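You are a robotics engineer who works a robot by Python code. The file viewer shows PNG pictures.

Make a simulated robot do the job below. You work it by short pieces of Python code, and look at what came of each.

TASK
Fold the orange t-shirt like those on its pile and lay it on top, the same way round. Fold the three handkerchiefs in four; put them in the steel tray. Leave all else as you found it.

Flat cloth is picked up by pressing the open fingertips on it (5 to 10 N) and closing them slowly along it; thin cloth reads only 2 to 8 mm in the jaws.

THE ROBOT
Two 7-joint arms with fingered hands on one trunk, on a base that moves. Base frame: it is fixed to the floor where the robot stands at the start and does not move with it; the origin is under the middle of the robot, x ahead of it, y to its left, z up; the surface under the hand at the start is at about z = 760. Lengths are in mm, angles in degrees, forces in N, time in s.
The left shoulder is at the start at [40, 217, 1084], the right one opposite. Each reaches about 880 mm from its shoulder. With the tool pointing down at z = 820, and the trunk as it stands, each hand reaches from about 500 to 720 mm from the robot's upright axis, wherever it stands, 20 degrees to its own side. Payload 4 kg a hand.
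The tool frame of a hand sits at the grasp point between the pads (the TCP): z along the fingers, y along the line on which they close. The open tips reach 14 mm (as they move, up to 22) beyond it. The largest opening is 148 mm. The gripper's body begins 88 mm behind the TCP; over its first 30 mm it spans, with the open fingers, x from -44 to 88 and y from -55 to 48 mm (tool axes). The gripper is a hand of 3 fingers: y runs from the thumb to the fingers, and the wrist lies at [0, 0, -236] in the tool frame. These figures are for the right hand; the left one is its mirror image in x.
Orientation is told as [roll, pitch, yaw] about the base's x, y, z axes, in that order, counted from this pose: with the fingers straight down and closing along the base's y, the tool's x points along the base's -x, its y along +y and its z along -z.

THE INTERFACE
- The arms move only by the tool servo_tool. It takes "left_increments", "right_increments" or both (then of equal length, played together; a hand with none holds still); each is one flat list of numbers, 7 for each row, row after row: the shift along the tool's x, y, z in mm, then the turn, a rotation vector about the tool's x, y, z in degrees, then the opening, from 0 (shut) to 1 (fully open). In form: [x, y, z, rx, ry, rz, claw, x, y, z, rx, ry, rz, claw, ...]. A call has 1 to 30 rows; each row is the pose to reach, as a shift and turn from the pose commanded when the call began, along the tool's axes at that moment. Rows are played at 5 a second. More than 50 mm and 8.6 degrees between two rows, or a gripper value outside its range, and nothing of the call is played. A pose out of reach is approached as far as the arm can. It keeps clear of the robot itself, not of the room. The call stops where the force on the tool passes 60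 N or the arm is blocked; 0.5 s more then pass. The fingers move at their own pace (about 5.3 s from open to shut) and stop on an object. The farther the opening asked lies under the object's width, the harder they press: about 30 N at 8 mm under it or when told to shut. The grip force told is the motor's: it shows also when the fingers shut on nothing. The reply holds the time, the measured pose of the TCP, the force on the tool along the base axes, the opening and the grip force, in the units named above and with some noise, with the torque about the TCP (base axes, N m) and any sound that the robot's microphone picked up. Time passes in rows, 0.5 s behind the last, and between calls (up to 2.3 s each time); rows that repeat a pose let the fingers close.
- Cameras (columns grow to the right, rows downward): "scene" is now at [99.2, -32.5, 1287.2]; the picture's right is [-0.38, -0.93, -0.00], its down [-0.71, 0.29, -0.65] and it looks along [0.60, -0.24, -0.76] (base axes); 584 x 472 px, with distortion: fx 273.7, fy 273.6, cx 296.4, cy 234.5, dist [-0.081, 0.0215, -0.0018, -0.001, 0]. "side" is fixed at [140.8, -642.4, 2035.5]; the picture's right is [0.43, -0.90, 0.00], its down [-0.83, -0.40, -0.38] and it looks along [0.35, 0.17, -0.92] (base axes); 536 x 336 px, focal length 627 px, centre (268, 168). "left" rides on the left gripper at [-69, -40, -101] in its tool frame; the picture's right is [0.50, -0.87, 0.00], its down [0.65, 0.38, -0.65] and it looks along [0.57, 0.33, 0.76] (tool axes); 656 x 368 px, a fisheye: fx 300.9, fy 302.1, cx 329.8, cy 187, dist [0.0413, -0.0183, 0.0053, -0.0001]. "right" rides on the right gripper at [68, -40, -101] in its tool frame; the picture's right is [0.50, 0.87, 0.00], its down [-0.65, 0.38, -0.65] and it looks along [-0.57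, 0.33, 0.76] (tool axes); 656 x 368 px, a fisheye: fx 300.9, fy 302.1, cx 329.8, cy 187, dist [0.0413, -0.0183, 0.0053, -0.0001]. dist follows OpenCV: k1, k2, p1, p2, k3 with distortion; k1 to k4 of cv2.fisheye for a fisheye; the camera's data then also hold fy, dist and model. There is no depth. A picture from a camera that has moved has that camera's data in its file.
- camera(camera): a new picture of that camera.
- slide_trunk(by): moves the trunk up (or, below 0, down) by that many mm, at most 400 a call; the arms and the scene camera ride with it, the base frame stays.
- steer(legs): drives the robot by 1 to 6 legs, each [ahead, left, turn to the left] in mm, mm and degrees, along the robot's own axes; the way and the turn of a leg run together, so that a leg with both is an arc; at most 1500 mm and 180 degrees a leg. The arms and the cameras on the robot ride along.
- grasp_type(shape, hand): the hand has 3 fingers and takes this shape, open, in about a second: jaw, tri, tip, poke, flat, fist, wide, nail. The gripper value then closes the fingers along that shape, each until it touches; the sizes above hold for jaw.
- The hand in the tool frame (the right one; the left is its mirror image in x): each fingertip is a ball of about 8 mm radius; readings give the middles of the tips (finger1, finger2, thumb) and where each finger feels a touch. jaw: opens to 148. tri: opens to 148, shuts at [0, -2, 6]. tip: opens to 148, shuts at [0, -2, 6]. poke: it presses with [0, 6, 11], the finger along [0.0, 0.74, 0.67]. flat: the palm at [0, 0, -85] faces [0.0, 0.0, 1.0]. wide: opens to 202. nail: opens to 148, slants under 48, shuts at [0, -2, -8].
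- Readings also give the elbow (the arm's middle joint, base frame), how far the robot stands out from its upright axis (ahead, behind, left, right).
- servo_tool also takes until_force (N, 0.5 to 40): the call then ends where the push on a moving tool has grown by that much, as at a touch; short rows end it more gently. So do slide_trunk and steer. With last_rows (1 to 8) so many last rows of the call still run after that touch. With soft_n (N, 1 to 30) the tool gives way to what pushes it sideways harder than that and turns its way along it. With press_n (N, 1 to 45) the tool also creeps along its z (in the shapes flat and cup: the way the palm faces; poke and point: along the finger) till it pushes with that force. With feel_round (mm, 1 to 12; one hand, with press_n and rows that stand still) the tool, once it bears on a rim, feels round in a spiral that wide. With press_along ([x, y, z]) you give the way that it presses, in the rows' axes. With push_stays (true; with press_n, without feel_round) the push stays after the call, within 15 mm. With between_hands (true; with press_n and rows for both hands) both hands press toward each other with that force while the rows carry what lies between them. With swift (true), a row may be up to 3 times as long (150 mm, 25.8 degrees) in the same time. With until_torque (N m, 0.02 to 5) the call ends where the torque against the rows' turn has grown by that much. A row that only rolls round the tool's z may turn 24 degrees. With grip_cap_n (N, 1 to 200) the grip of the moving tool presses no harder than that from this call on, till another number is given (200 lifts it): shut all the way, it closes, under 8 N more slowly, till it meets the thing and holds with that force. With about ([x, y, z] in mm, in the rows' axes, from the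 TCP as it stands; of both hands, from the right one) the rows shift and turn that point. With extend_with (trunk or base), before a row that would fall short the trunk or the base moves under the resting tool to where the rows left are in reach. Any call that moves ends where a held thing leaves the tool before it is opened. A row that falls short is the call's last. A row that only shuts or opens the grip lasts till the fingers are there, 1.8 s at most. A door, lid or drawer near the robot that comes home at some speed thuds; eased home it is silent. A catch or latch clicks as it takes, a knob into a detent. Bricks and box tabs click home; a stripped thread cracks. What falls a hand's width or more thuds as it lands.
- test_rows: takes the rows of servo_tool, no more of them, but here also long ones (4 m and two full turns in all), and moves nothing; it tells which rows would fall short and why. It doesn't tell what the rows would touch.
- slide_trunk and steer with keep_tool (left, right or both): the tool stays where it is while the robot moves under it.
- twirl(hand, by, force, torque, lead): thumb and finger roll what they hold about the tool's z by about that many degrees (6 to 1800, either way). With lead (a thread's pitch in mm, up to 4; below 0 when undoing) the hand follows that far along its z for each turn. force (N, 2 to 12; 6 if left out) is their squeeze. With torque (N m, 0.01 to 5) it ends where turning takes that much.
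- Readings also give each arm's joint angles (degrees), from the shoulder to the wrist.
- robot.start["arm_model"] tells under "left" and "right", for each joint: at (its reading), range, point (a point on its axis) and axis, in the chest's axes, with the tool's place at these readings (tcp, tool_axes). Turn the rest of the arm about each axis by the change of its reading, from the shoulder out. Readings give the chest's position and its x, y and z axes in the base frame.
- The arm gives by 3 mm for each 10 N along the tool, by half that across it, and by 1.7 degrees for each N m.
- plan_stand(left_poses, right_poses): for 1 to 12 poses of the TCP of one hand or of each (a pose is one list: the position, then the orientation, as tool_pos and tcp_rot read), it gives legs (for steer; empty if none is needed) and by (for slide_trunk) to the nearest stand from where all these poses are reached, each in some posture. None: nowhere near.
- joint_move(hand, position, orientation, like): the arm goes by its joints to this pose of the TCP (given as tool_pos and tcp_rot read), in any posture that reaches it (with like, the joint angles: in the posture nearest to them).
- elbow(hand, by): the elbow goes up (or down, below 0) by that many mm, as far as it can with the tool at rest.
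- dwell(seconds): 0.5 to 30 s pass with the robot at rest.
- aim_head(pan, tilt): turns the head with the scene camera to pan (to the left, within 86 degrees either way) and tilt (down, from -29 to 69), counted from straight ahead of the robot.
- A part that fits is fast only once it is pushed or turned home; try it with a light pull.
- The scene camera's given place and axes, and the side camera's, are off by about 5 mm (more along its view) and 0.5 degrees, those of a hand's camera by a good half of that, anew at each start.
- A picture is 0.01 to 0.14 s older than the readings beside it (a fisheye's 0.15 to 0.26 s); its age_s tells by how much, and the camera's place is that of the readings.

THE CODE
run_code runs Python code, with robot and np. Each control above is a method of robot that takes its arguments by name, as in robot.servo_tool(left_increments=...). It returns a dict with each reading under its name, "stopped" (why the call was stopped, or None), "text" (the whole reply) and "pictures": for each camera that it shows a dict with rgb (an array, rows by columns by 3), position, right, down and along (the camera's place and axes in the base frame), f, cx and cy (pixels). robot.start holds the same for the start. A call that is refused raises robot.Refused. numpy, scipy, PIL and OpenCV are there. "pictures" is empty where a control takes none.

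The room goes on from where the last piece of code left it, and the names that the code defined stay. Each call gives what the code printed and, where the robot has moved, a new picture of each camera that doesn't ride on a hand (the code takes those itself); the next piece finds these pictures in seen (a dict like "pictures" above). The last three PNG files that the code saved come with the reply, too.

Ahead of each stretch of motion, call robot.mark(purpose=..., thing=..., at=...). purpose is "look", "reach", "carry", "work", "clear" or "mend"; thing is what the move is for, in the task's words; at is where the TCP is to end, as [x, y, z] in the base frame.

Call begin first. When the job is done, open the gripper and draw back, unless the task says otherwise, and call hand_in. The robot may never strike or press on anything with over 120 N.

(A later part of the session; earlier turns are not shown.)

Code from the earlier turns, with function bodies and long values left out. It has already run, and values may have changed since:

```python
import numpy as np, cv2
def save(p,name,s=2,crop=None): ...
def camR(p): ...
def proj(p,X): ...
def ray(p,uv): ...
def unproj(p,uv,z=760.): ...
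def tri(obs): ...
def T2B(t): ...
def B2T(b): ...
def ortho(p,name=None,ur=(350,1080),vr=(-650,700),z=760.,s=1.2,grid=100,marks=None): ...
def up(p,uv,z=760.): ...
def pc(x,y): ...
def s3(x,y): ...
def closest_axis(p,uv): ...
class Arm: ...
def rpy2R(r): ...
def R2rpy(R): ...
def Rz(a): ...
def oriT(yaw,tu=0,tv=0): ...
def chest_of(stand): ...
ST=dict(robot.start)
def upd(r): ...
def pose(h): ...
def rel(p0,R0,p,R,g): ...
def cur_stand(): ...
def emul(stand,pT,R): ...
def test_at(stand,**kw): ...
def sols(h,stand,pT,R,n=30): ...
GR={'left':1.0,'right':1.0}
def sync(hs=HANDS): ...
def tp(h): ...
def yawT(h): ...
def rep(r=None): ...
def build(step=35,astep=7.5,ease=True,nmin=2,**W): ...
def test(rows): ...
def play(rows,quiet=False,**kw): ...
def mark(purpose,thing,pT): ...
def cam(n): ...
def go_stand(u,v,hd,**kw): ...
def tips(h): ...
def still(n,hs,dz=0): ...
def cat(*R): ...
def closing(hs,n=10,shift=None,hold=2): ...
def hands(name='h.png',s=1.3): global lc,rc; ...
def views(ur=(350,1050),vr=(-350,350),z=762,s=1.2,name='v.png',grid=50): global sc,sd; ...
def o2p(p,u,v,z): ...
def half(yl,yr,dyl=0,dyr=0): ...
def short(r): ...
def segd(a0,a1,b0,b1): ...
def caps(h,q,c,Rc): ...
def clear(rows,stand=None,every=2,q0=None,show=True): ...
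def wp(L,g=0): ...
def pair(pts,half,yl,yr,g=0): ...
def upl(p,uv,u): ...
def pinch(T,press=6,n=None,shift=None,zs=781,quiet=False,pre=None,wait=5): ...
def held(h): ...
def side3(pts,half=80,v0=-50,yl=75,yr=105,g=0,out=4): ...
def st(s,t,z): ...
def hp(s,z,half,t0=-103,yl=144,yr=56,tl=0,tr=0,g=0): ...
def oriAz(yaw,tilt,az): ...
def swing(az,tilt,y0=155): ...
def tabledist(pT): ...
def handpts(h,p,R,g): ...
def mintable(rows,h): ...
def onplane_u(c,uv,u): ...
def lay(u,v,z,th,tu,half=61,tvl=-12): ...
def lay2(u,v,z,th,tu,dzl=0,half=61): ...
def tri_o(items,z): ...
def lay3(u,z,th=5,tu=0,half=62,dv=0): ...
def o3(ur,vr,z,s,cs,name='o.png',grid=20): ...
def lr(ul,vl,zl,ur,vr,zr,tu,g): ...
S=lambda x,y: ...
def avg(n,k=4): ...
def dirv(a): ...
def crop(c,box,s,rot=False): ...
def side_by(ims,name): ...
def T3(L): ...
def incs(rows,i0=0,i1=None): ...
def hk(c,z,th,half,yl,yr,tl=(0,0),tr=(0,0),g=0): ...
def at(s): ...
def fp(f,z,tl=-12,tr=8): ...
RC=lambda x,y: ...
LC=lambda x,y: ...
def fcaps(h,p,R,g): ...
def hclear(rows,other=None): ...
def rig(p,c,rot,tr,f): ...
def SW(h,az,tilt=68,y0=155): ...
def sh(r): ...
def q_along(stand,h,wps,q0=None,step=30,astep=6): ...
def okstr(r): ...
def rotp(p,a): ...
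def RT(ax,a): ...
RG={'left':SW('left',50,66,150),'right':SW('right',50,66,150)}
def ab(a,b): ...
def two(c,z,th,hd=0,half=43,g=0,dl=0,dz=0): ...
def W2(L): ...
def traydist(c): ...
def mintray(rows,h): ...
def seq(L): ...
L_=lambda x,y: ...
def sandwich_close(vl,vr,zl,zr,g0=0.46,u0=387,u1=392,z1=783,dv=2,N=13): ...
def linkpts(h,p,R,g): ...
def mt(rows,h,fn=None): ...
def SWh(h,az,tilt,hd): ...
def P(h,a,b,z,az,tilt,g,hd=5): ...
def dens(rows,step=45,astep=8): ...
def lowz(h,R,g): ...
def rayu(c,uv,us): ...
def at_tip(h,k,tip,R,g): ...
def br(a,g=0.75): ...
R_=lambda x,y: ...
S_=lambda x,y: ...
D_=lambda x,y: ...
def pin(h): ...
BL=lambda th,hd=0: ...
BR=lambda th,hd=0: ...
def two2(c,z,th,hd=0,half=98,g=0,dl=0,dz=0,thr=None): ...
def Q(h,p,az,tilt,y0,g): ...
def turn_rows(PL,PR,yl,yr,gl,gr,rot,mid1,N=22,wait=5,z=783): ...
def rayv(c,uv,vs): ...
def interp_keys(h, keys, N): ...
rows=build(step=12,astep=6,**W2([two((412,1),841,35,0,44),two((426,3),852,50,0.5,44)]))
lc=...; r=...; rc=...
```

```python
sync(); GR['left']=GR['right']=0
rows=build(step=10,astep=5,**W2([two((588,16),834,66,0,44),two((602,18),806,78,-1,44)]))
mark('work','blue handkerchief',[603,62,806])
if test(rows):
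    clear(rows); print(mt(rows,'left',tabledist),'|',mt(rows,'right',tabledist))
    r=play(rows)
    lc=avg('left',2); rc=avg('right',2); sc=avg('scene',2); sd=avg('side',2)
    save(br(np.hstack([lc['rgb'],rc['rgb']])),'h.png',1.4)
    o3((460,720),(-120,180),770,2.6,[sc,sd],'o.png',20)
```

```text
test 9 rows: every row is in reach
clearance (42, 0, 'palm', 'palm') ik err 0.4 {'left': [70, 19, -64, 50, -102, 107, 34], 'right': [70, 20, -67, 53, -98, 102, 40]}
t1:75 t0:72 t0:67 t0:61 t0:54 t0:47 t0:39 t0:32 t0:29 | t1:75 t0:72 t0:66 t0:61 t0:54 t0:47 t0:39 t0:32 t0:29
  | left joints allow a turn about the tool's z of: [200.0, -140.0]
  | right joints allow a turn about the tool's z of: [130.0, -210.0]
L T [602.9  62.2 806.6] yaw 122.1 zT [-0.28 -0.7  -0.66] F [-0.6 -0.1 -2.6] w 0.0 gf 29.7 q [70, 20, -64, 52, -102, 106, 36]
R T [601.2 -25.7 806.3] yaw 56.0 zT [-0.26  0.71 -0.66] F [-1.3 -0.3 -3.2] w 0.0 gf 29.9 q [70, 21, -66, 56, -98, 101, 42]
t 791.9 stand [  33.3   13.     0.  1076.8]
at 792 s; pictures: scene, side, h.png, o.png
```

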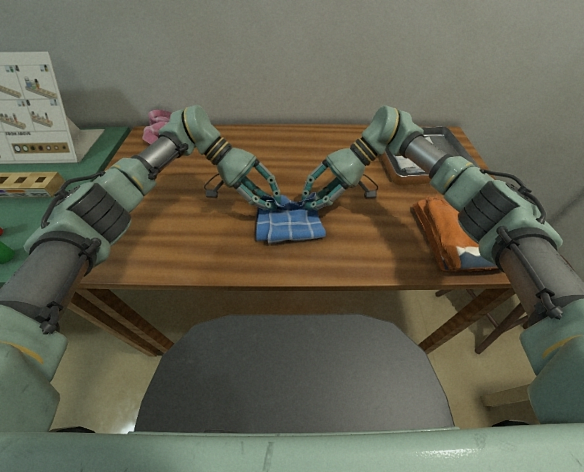

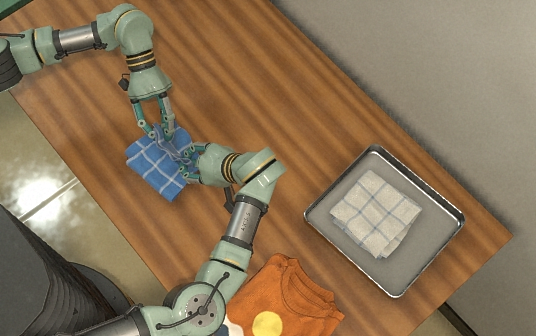

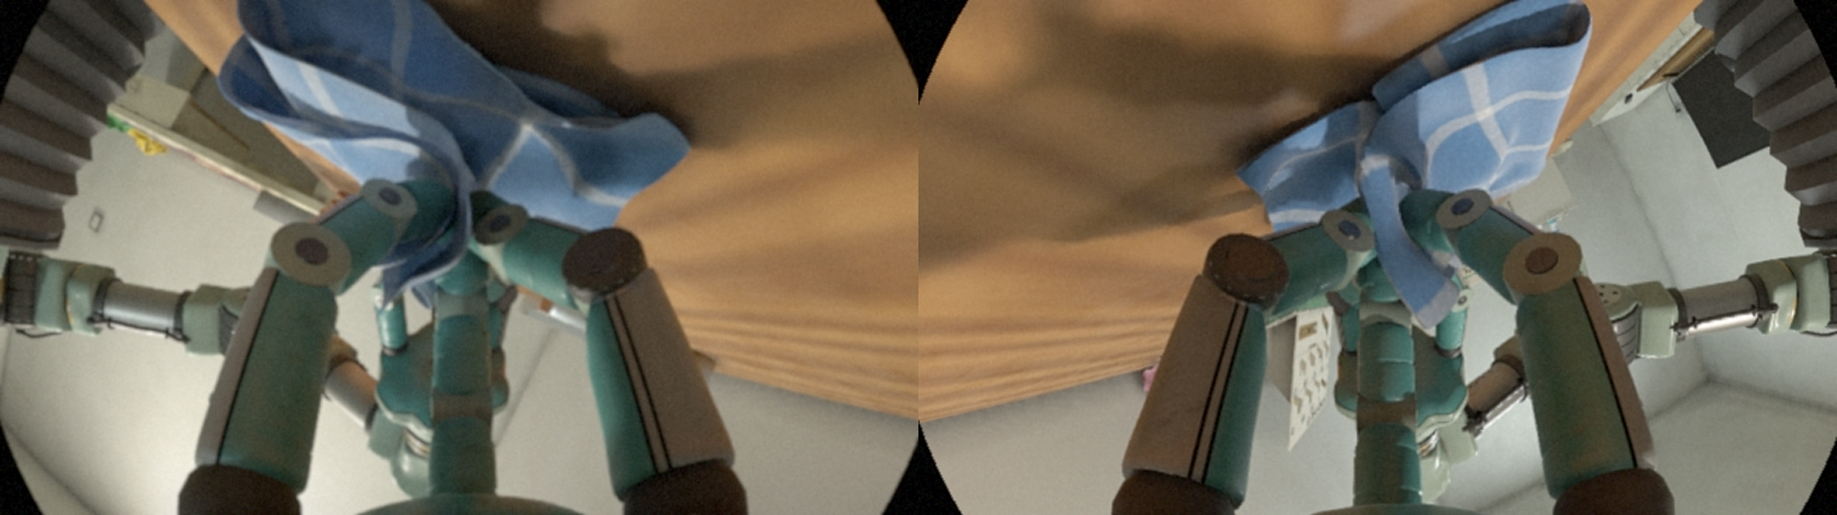

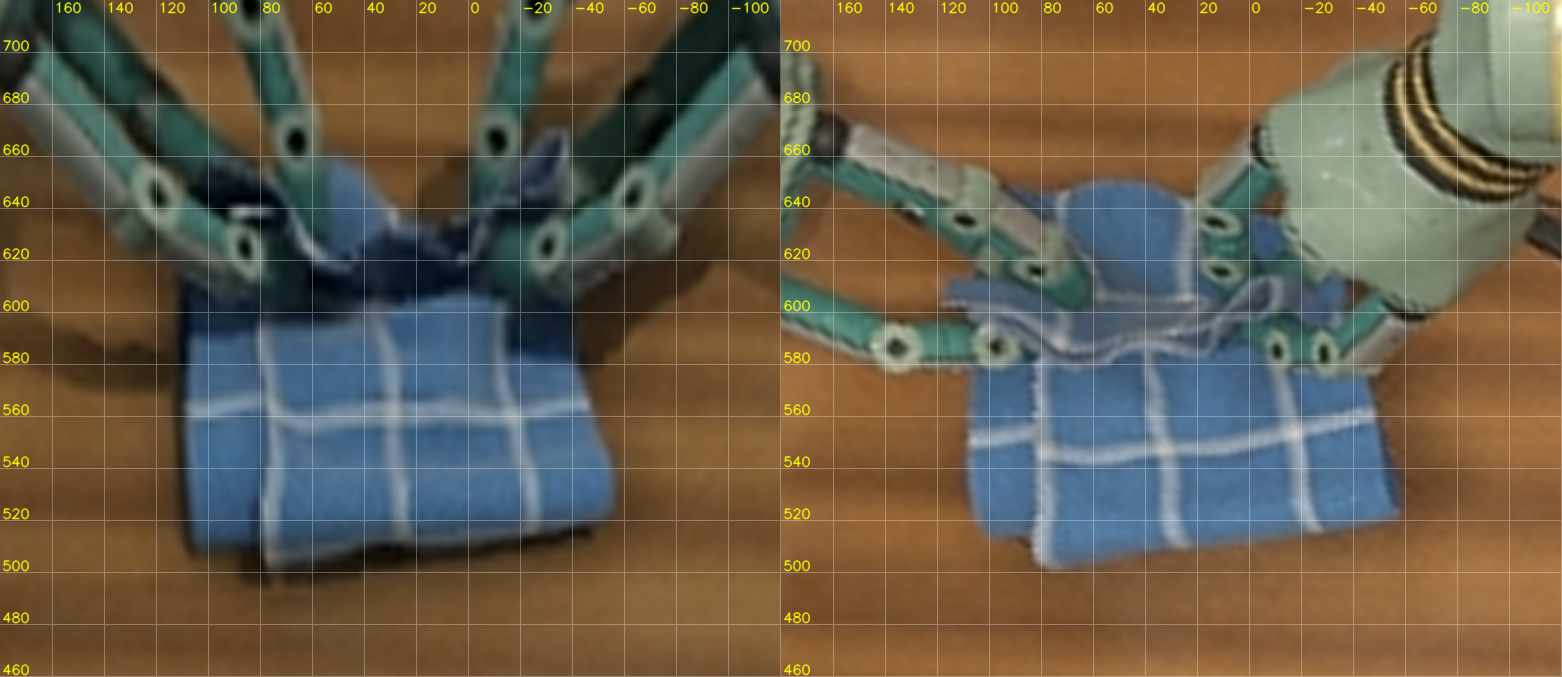

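```python
def RT2(h,th,hd=0): return RT([0,0,1],hd)@RT([0,1,0],th)@RG[h]
for th,g in ((78,0),(72,0.1),(64,0.2),(55,0.24),(45,0.24),(35,0.24)):
    L=linkpts('left',T2B(np.array([600,60,800.])),RT2('left',th),g)
    print(th,g,{k:(L[k][0]-[600,60,800]).round(0).tolist() for k in ('t0','t1','t2','d0','d1')})
print(tips('left').round(0),tips('right').round(0))
# heights of the cloth from hand cams
print(tri_o([(sc,(655,52)),(sd,(648,52))],770))
```

```text
78 0 {'t0': [3.0, -1.0, -9.0], 't1': [-9.0, -2.0, -3.0], 't2': [1.0, -10.0, 1.0], 'd0': [17.0, 19.0, -6.0], 'd1': [-17.0, 17.0, 11.0]}
72 0.1 {'t0': [9.0, 2.0, -14.0], 't1': [-16.0, 1.0, -5.0], 't2': [3.0, -15.0, 6.0], 'd0': [22.0, 21.0, -8.0], 'd1': [-24.0, 19.0, 9.0]}
64 0.2 {'t0': [17.0, 5.0, -16.0], 't1': [-22.0, 3.0, -8.0], 't2': [3.0, -20.0, 11.0], 'd0': [28.0, 24.0, -8.0], 'd1': [-31.0, 21.0, 4.0]}
55 0.24 {'t0': [21.0, 6.0, -14.0], 't1': [-23.0, 4.0, -12.0], 't2': [2.0, -23.0, 14.0], 'd0': [31.0, 25.0, -5.0], 'd1': [-34.0, 22.0, -2.0]}
45 0.24 {'t0': [24.0, 6.0, -10.0], 't1': [-21.0, 4.0, -16.0], 't2': [-1.0, -23.0, 14.0], 'd0': [32.0, 25.0, 1.0], 'd1': [-33.0, 22.0, -8.0]}
35 0.24 {'t0': [25.0, 6.0, -6.0], 't1': [-18.0, 4.0, -19.0], 't2': [-3.0, -23.0, 13.0], 'd0': [31.0, 25.0, 6.0], 'd1': [-31.0, 22.0, -13.0]}
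[[590.  61. 802.]
 [603.  53. 805.]
 [605.  60. 799.]] [[588. -23. 803.]
 [603. -16. 805.]
 [603. -24. 798.]]
(array([647.,  50., 776.]), [1.3, 1.3])
at 792 s; pictures: none, as the robot has not moved
```

```python
def keys2(K,N):
    return {h:interp_keys(h,[(i,np.array(x[j][0]),x[j][1],x[j][2]) for i,x in K],N) for j,h in enumerate(('left','right'))}
K=[(3,two((611,18),808,70,-1,45,0.11)),(6,two((627,18),810,61,-1,46,0.22)),(9,two((646,18),811,52,-1,46,0.24,1)),(11,two((649,18),801,50,-1,46,0.24,1)),(12,two((649,18),801,50,-1,46,0.24,1)),(14,two((650,18),825,50,-1,50,0.26)),(17,two((635,18),880,50,-1,75,0.33))]
rows=keys2(K,17)
hclear(rows); clear(rows); print(mt(rows,'left',tabledist))
if test(rows):
    mark('work','blue handkerchief',[650,64,801])
    r=play(rows)
    sc=avg('scene',2); sd=avg('side',2); lc=avg('left',2); rc=avg('right',2)
    save(br(np.hstack([lc['rgb'],rc['rgb']])),'h.png',1.4)
    o3((460,720),(-120,180),775,2.6,[sc,sd],'o.png',20)
```

```text
hand clearance (27, 11, 2, 4)
clearance (44, 0, 'palm', 'palm') ik err 0.2 {'left': [70, 30, -57, 73, -107, 92, 40], 'right': [71, 31, -60, 77, -104, 86, 46]}
t0:28 t0:27 t0:26 t0:26 t0:26 t0:26 t0:27 t0:29 t1:30 t1:24 t1:19 t1:19 t1:30 t1:42 t1:60 t1:78 t1:95
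test 17 rows: every row is in reach
  | left joints allow a turn about the tool's z of: [210.0, -160.0]
  | right joints allow a turn about the tool's z of: [130.0, -220.0]
L T [635.5  93.  880.8] yaw 114.0 zT [ 0.05 -0.7  -0.71] F [-0.6 -0.5 -2.3] w 47.5 gf 0.1 q [71, 31, -57, 75, -106, 91, 41]
R T [633.2 -57.1 880.6] yaw 64.0 zT [ 0.08  0.7  -0.71] F [-1.5 -1.8 -3.5] w 47.0 gf 0.1 q [72, 32, -61, 78, -104, 85, 47]
t 795.9 stand [  33.3   13.     0.  1076.8]
at 796 s; pictures: scene, side, h.png, o.png
```

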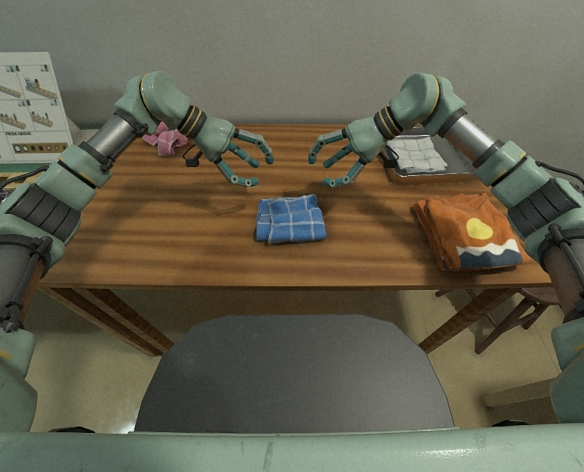

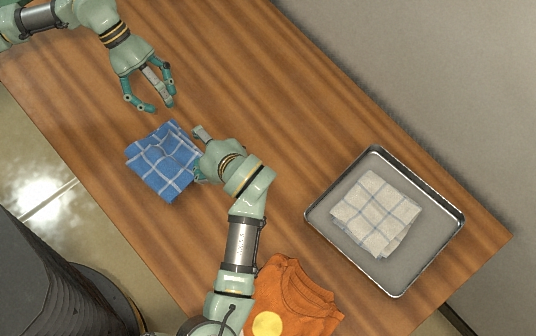

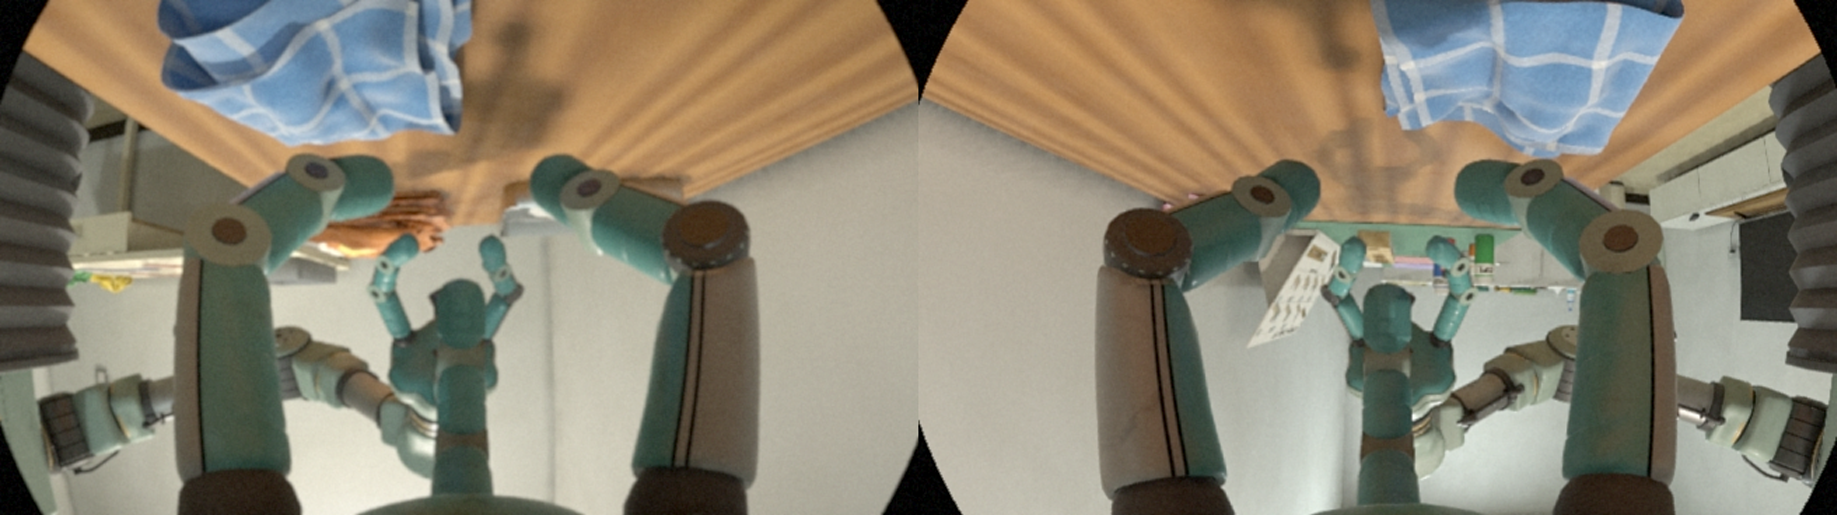

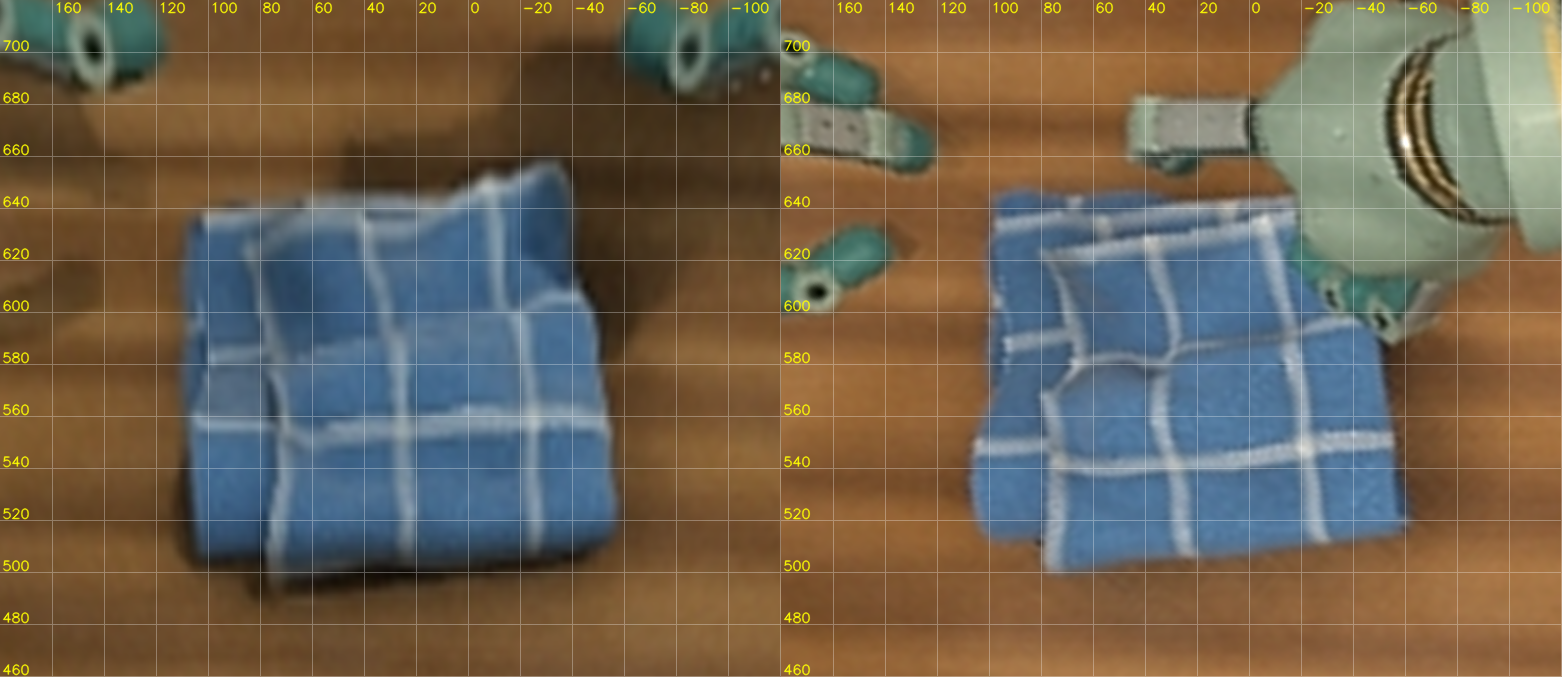

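```python
def turn1(h,P0,P1,y0,rot,g,N=24,wait=4,z=787):
    P0,P1=np.array(P0,float),np.array(P1,float); out=[]
    for f in [0]*wait+[0.5-0.5*np.cos(np.pi*(i+1)/N) for i in range(N)]:
        out.append((T2B(np.array(list(P0+(P1-P0)*f)+[z])),oriT(y0+rot*f),g))
    return {h:out}
for y0_,rot in ((150,-184),(30,176)):
    app=build(step=30,left=[([590,50,865],oriAz((114+y0_)/2,20,-85),0.43),([566,15,825],oriT(y0_),0.43),([566,15,796],oriT(y0_),0.43)],right=[([560,-130,890],SW('right',75,46,150),0.40),([490,-175,875],SW('right',62,48,150),0.46),([470,-180,868],SW('right',62,48,150),0.46)])
    tr=turn1('left',(566,15),(432,8),y0_,rot,0.43)
    allr={'left':app['left']+tr['left'],'right':app['right']+[app['right'][-1]]*len(tr['left'])}
    print(y0_,len(app['left'])); clear(allr); hclear(allr)
    sub={h:allr[h][::2][:30] for h in allr}; test(sub)
```

```text
150 14
clearance (69, 41, 'cam', 'palm') ik err 0.5 {'left': [96, 12, -107, 109, -115, 87, -53], 'right': [49, 69, -51, 128, -108, 59, 32]}
hand clearance (54, 41, 9, 4)
test 21 rows: every row is in reach
30 17
clearance (106, 0, 'palm', 'palm') ik err 0.4 {'left': [66, 11, -72, 109, -163, 141, 153], 'right': [49, 69, -51, 128, -108, 59, 32]}
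hand clearance (76, 0, 2, 4)
test 23 rows: every row is in reach
at 796 s; pictures: scene, side
```

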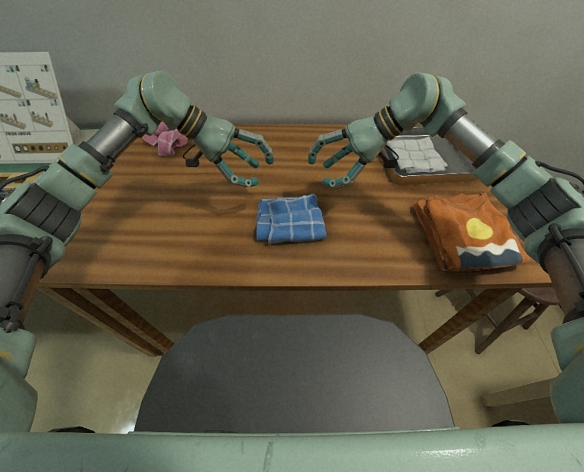

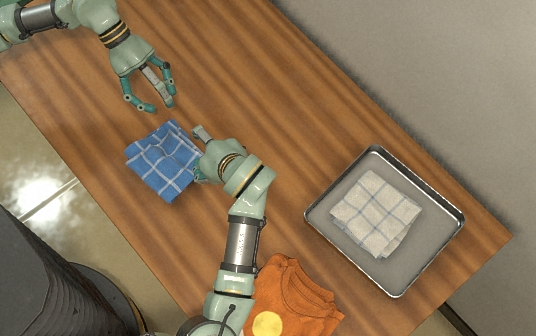

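```python
y0_,rot=150,-184
app=build(step=30,left=[([590,50,865],oriAz((114+y0_)/2,20,-85),0.43),([566,15,825],oriT(y0_),0.43),([566,15,796],oriT(y0_),0.43)],right=[([560,-130,890],SW('right',75,46,150),0.40),([490,-175,875],SW('right',62,48,150),0.46),([470,-180,868],SW('right',62,48,150),0.46)])
mark('reach','blue handkerchief',[566,15,790])
r=play(app,quiet=True); rep(r)
def turn1(h,P0,P1,y0,rot,g,sp,wait=5,z=790,pw=2.0):
    P0,P1=np.array(P0,float),np.array(P1,float); out=[]; fs=np.cumsum(sp)/np.sum(sp)
    for f in [0]*wait+list(fs):
        out.append((T2B(np.array(list(P0+(P1-P0)*f**pw)+[z])),oriT(y0+rot*f),g))
    return {h:out}
sp=[0.25,0.5,0.75]+[1]*19+[0.75,0.5,0.25]
tr=turn1('left',(566,15),(432,8),y0_,rot,0.43,sp)
if not r['stopped']:
    mark('work','blue handkerchief',[432,8,785])
    r=play(tr,press_n=3.5)
    sc=avg('scene',2); sd=avg('side',2); lc=avg('left',2); rc=avg('right',2)
    save(br(np.hstack([lc['rgb'],rc['rgb']])),'h.png',1.4)
    o3((320,580),(-140,160),770,2.6,[sc,sd],'o.png',20)
```

```text
| left joints allow a turn about the tool's z of: [270.0, -90.0]
  | right joints allow a turn about the tool's z of: [190.0, -210.0]
L T [565.5  15.6 797.2] yaw 150.1 zT [ 0. -0. -1.] F [-0.   0.3  0.8] w 61.9 gf 0.1 q [82, 10, -84, 80, -136, 113, 91]
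R T [ 469.3 -179.7  868.9] yaw 83.3 zT [ 0.35  0.66 -0.67] F [-0.8 -3.3 -4.1] w 66.1 gf 0.0 q [50, 70, -51, 129, -109, 59, 34]
t 800.2 stand [  33.3   13.     0.  1076.9]
  | left joints allow a turn about the tool's z of: [120.0, -260.0]
L T [432.    8.  777.6] yaw -34.4 zT [ 0.  0. -1.] F [0.2 0.2 3.4] w 63.0 gf 0.0 q [95, 12, -108, 110, -117, 86, -52]
R T [ 469.3 -179.7  868.5] yaw 83.2 zT [ 0.35  0.66 -0.67] F [-1.  -3.2 -3.9] w 66.1 gf 0.1 q [50, 70, -51, 129, -109, 59, 34]
t 806.8 stand [  33.3   13.     0.  1076.9]
at 807 s; pictures: scene, side, h.png, o.png
```

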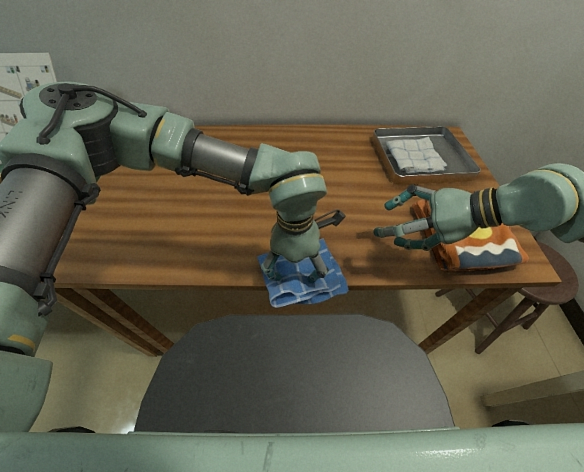

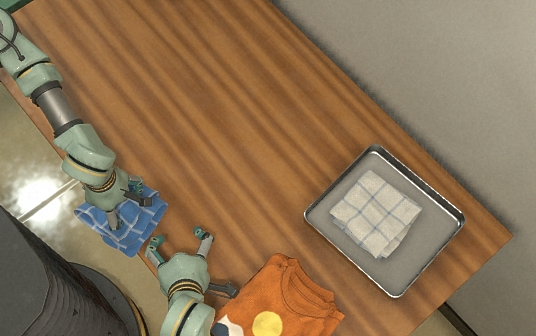

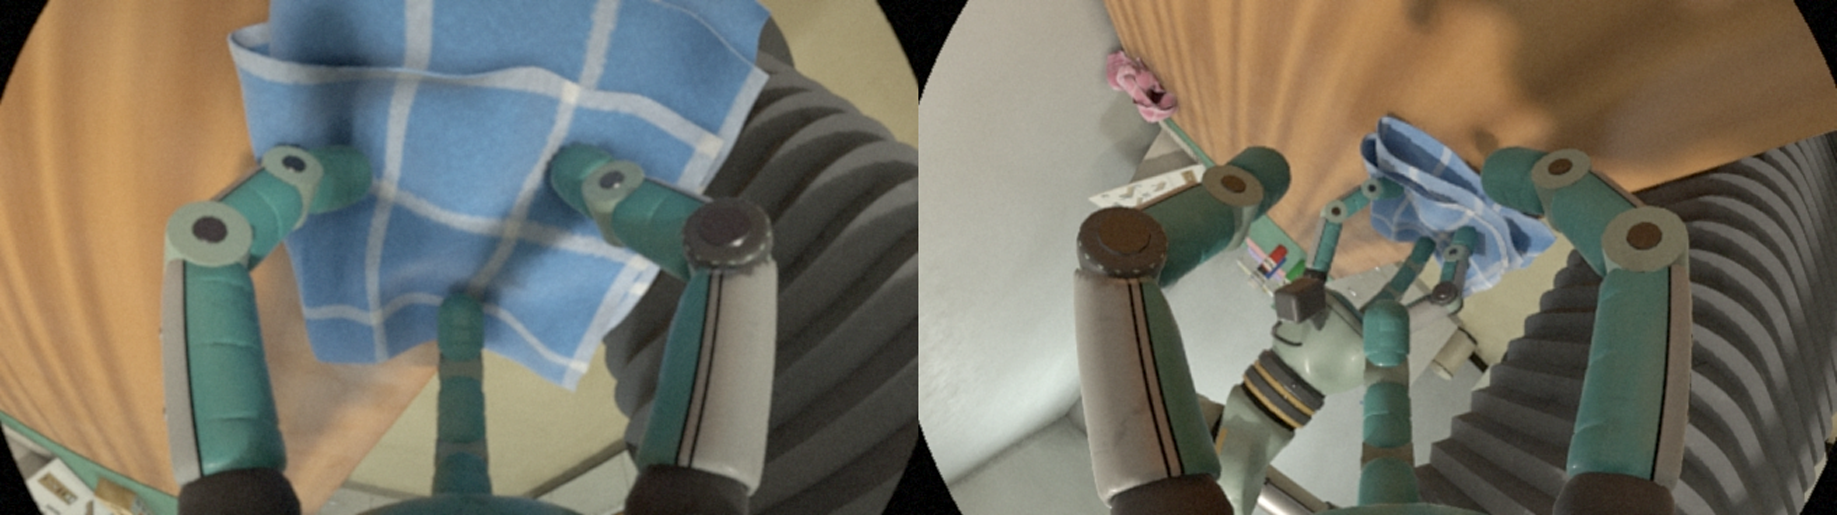

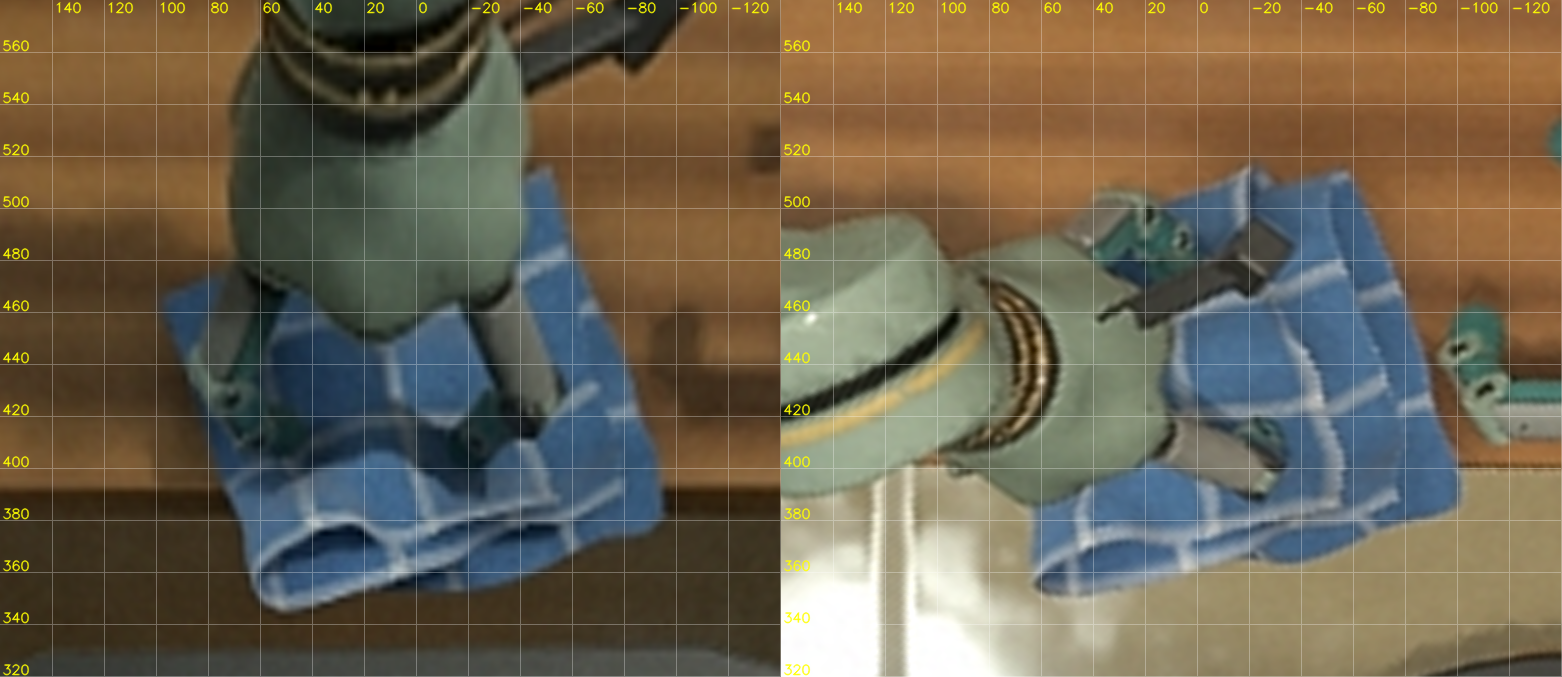

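```python
sync(); GR['left']=0.43
p0=tp('left'); z0=p0[2]
out=[]
N=22
for i in range(N):
    f=(i+1)/N
    out.append((T2B(np.array([p0[0]-3*f,p0[1]-32*f,z0-1])),oriT(-34.4-8*min(1,f*2)),0.43))
rows={'left':out}; hclear(rows)
mark('work','blue handkerchief',[429,-24,778])
r=play(rows,press_n=3.0)
sc=avg('scene',2); sd=avg('side',2); lc=avg('left',2); rc=avg('right',2)
save(br(np.hstack([lc['rgb'],rc['rgb']])),'h.png',1.4)
o3((320,580),(-160,140),770,2.6,[sc,sd],'o.png',20)
```

```text
hand clearance (14, 21, 9, 4)
  | left joints allow a turn about the tool's z of: [120.0, -260.0]
L T [429.  -23.4 777.4] yaw -41.9 zT [-0.  0. -1.] F [-0.1  2.2  3.3] w 63.4 gf 0.1 q [95, 7, -108, 106, -115, 86, -58]
R T [ 469.2 -179.8  868.5] yaw 83.2 zT [ 0.35  0.66 -0.67] F [-1.  -3.3 -3.7] w 66.1 gf 0.0 q [50, 70, -51, 129, -109, 59, 34]
t 811.7 stand [  33.3   13.     0.  1076.9]
at 812 s; pictures: scene, side, h.png, o.png
```

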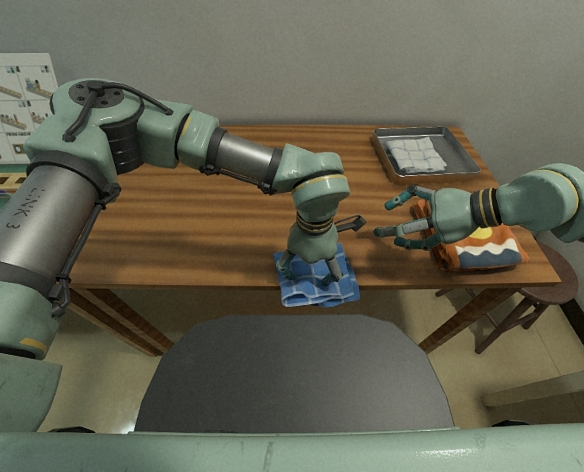

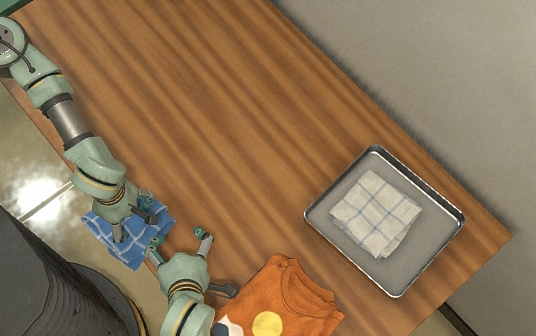

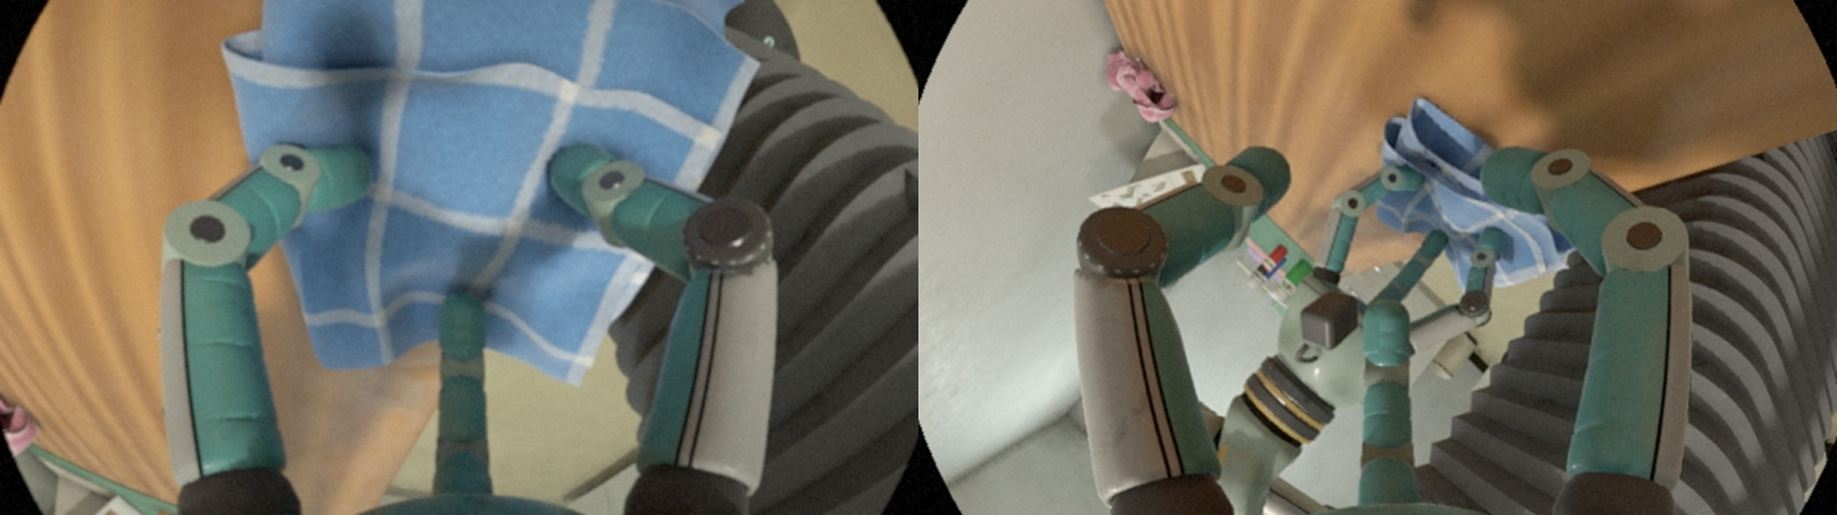

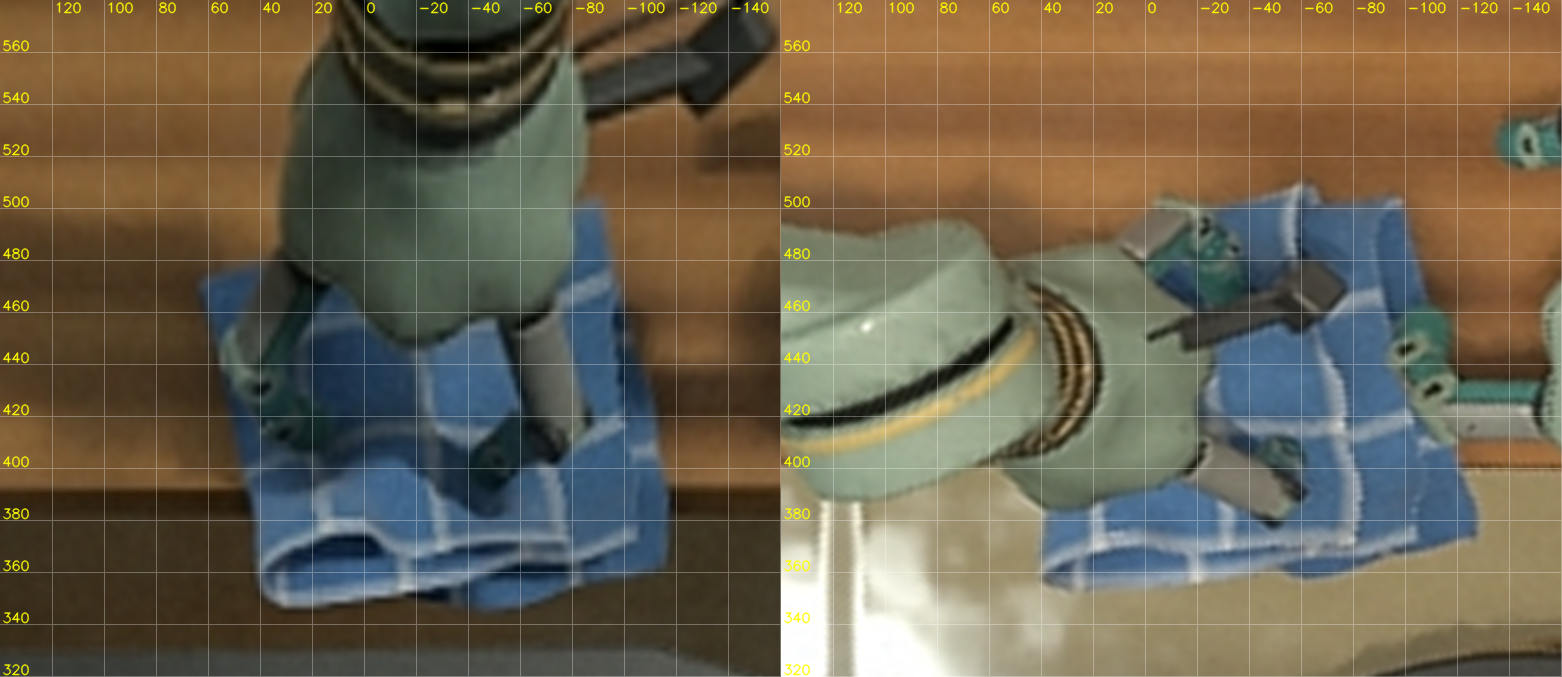

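```python
sync(); GR['left']=0.43
p0=tp('left')
rows=build(step=25,astep=8,left=[([p0[0],p0[1],815],oriT(-42),0.43),([440,25,860],oriAz(25,12,-70),0.48),([462,85,862],SW('left',62,48,150),0.55)],
           right=[([469,-180,868],SW('right',62,48,150),0.46),([466,-165,866],SW('right',62,48,150),0.5),([462,-110,862],SW('right',62,48,150),0.55)])
print(len(rows['left'])); hclear(rows); clear(rows); print(mt(rows,'left',tabledist))
if test(rows):
    mark('clear','blue handkerchief',[319,50,862])
    r=play(rows,quiet=True)
    go_stand(-110,-22,0)
    sc=avg('scene',2); sd=avg('side',2); lc=avg('left',2); rc=avg('right',2)
    save(br(np.hstack([lc['rgb'],rc['rgb']])),'h.png',1.4)
    o3((320,580),(-160,140),770,2.6,[sc,sd],'o.png',20)
```

```text
21
hand clearance (17, 0, 9, 4)
clearance (32, 0, 'cam', 'palm') ik err 0.4 {'left': [62, 52, -68, 134, -134, 64, 61], 'right': [52, 59, -55, 133, -125, 65, 48]}
t1:13 t1:34 t2:46 t2:54 t2:61 t2:67 t2:72 t2:76 t2:79 t1:81 t1:81 t1:78 t1:75 t1:72 t1:68 t1:65 t1:62 t1:59 t1:56 t1:55 t1:54
test 21 rows: every row is in reach
L T [317.9  48.9 860.7] yaw 96.9 zT [ 0.35 -0.66 -0.66] F [ 0.5 -0.7 -0.4] w 79.8 gf 0.0 q [61, 52, -67, 135, -134, 64, 61]
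R T [ 318.4 -146.   861.7] yaw 82.9 zT [ 0.35  0.65 -0.67] F [-0.7 -3.1 -4.3] w 80.6 gf 0.1 q [52, 59, -54, 134, -126, 66, 49]
t 819.5 stand [-114.2  -19.9    0.1 1076.9]
at 820 s; pictures: scene, side, h.png, o.png
```

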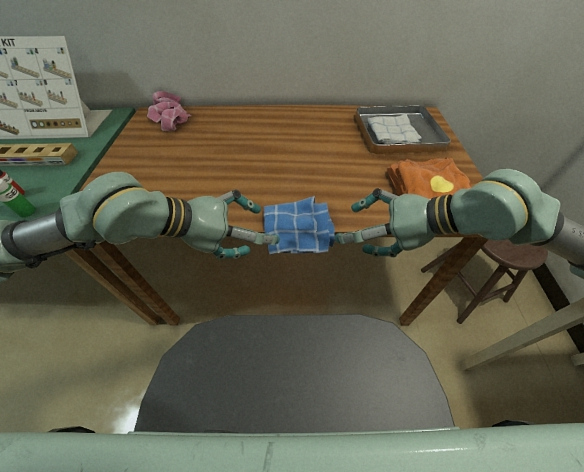

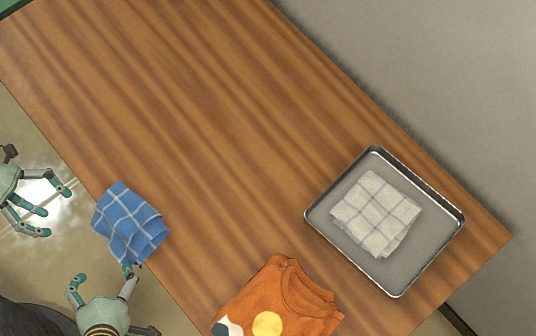

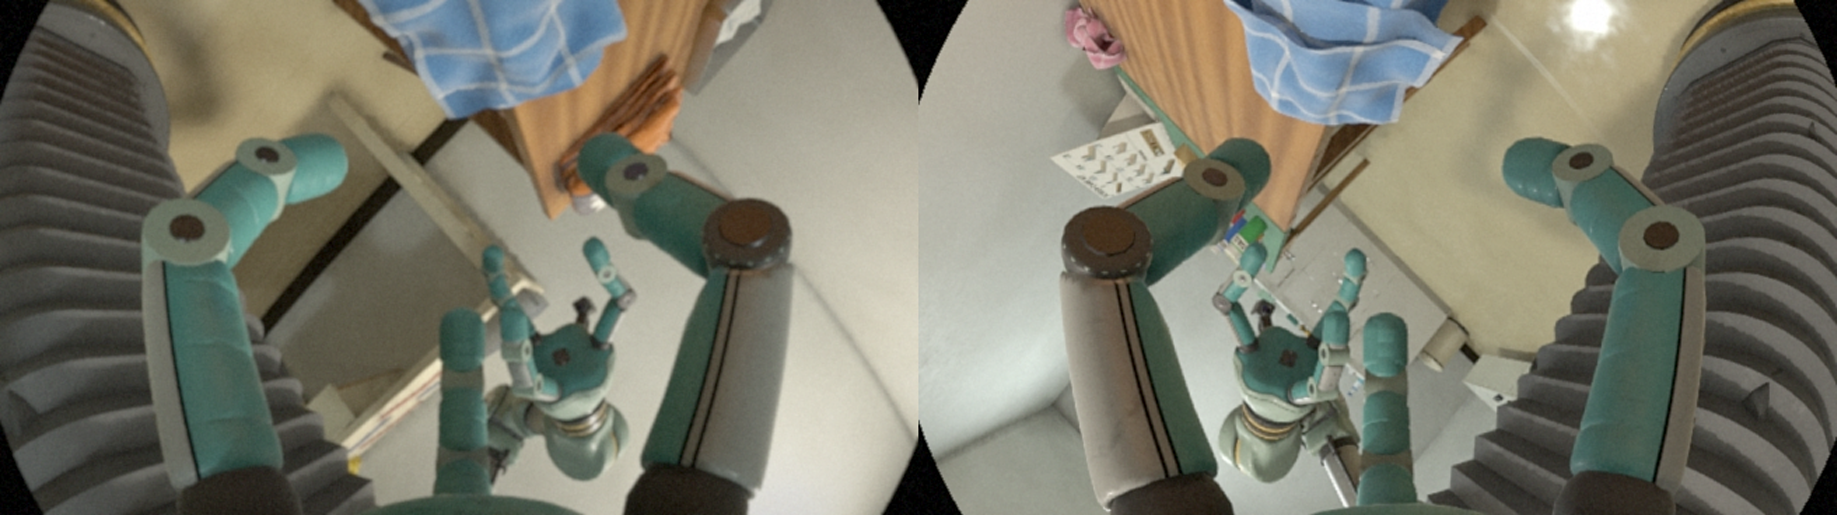

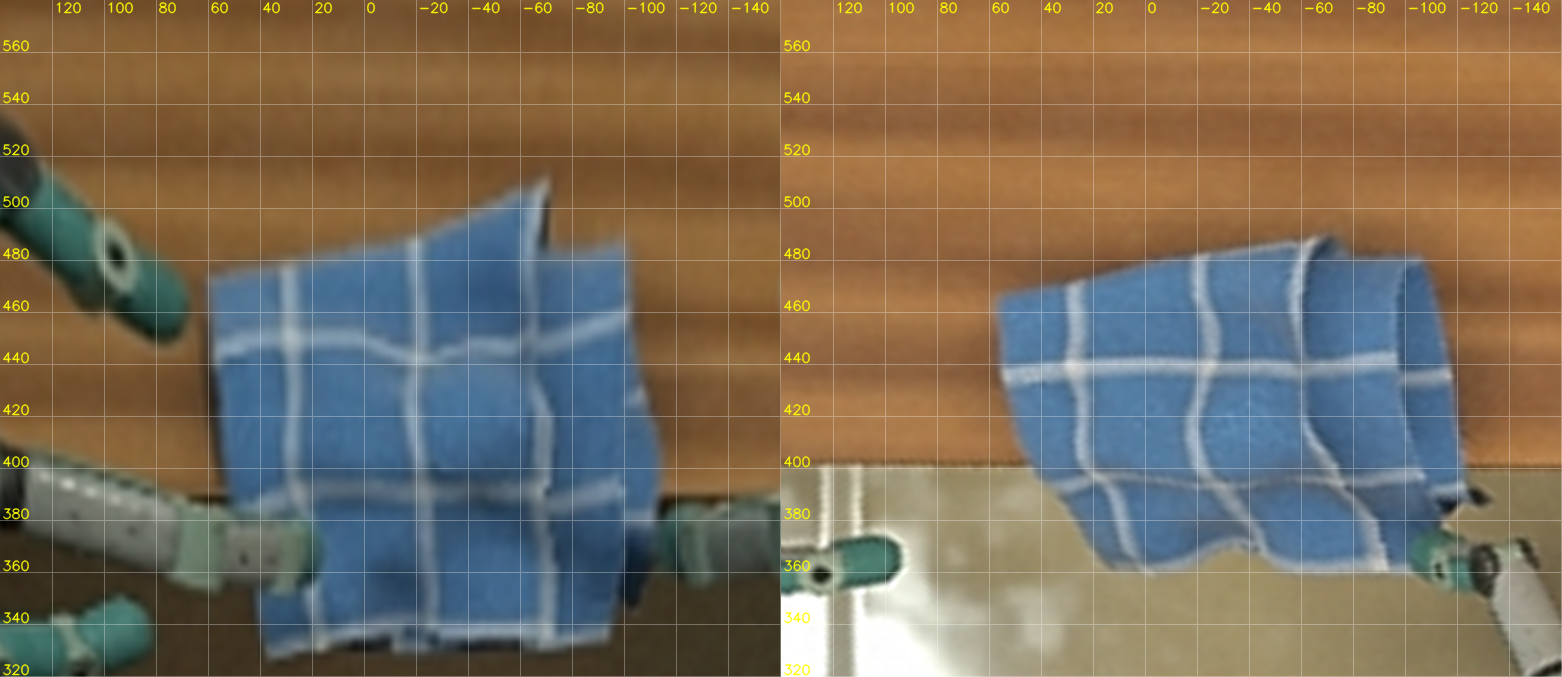

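```python
for nm,a,b in (('top corner',(335,-70),(361,-92)),('crease corner',(328,37),(362,14)),('stripe',(333,17),(361,2)),('mid',(337,-27),(369,-44)),('far left',(473,60),(466,56)),('far top',(512,-70),(489,-70))):
    print(nm,tri_o([(sc,a),(sd,b)],770))
sd2=avg('side',2); print(np.abs(sd2['rgb'].astype(int)-sd['rgb'])[170:280,80:180].mean())
side_by([br(crop(lc,(240,0,470,110),4),0.65),br(crop(rc,(200,0,410,110),4),0.65)],'z.png')
side_by([br(crop(sd,(70,160,190,285),6),0.7),br(crop(sc,(240,180,360,270),7),0.7)],'y.png')
```

```text
top corner (array([361., -76., 729.]), [2.4, 2.4])
crease corner (array([362.,  41., 716.]), [3.3, 3.3])
stripe (array([360.,  20., 729.]), [0.6, 0.6])
mid (array([368., -27., 725.]), [0.4, 0.4])
far left (array([467.,  57., 775.]), [2.7, 2.7])
far top (array([490., -72., 788.]), [4.7, 4.7])
1.4761212121212122
at 820 s; pictures: z.png, y.png
```

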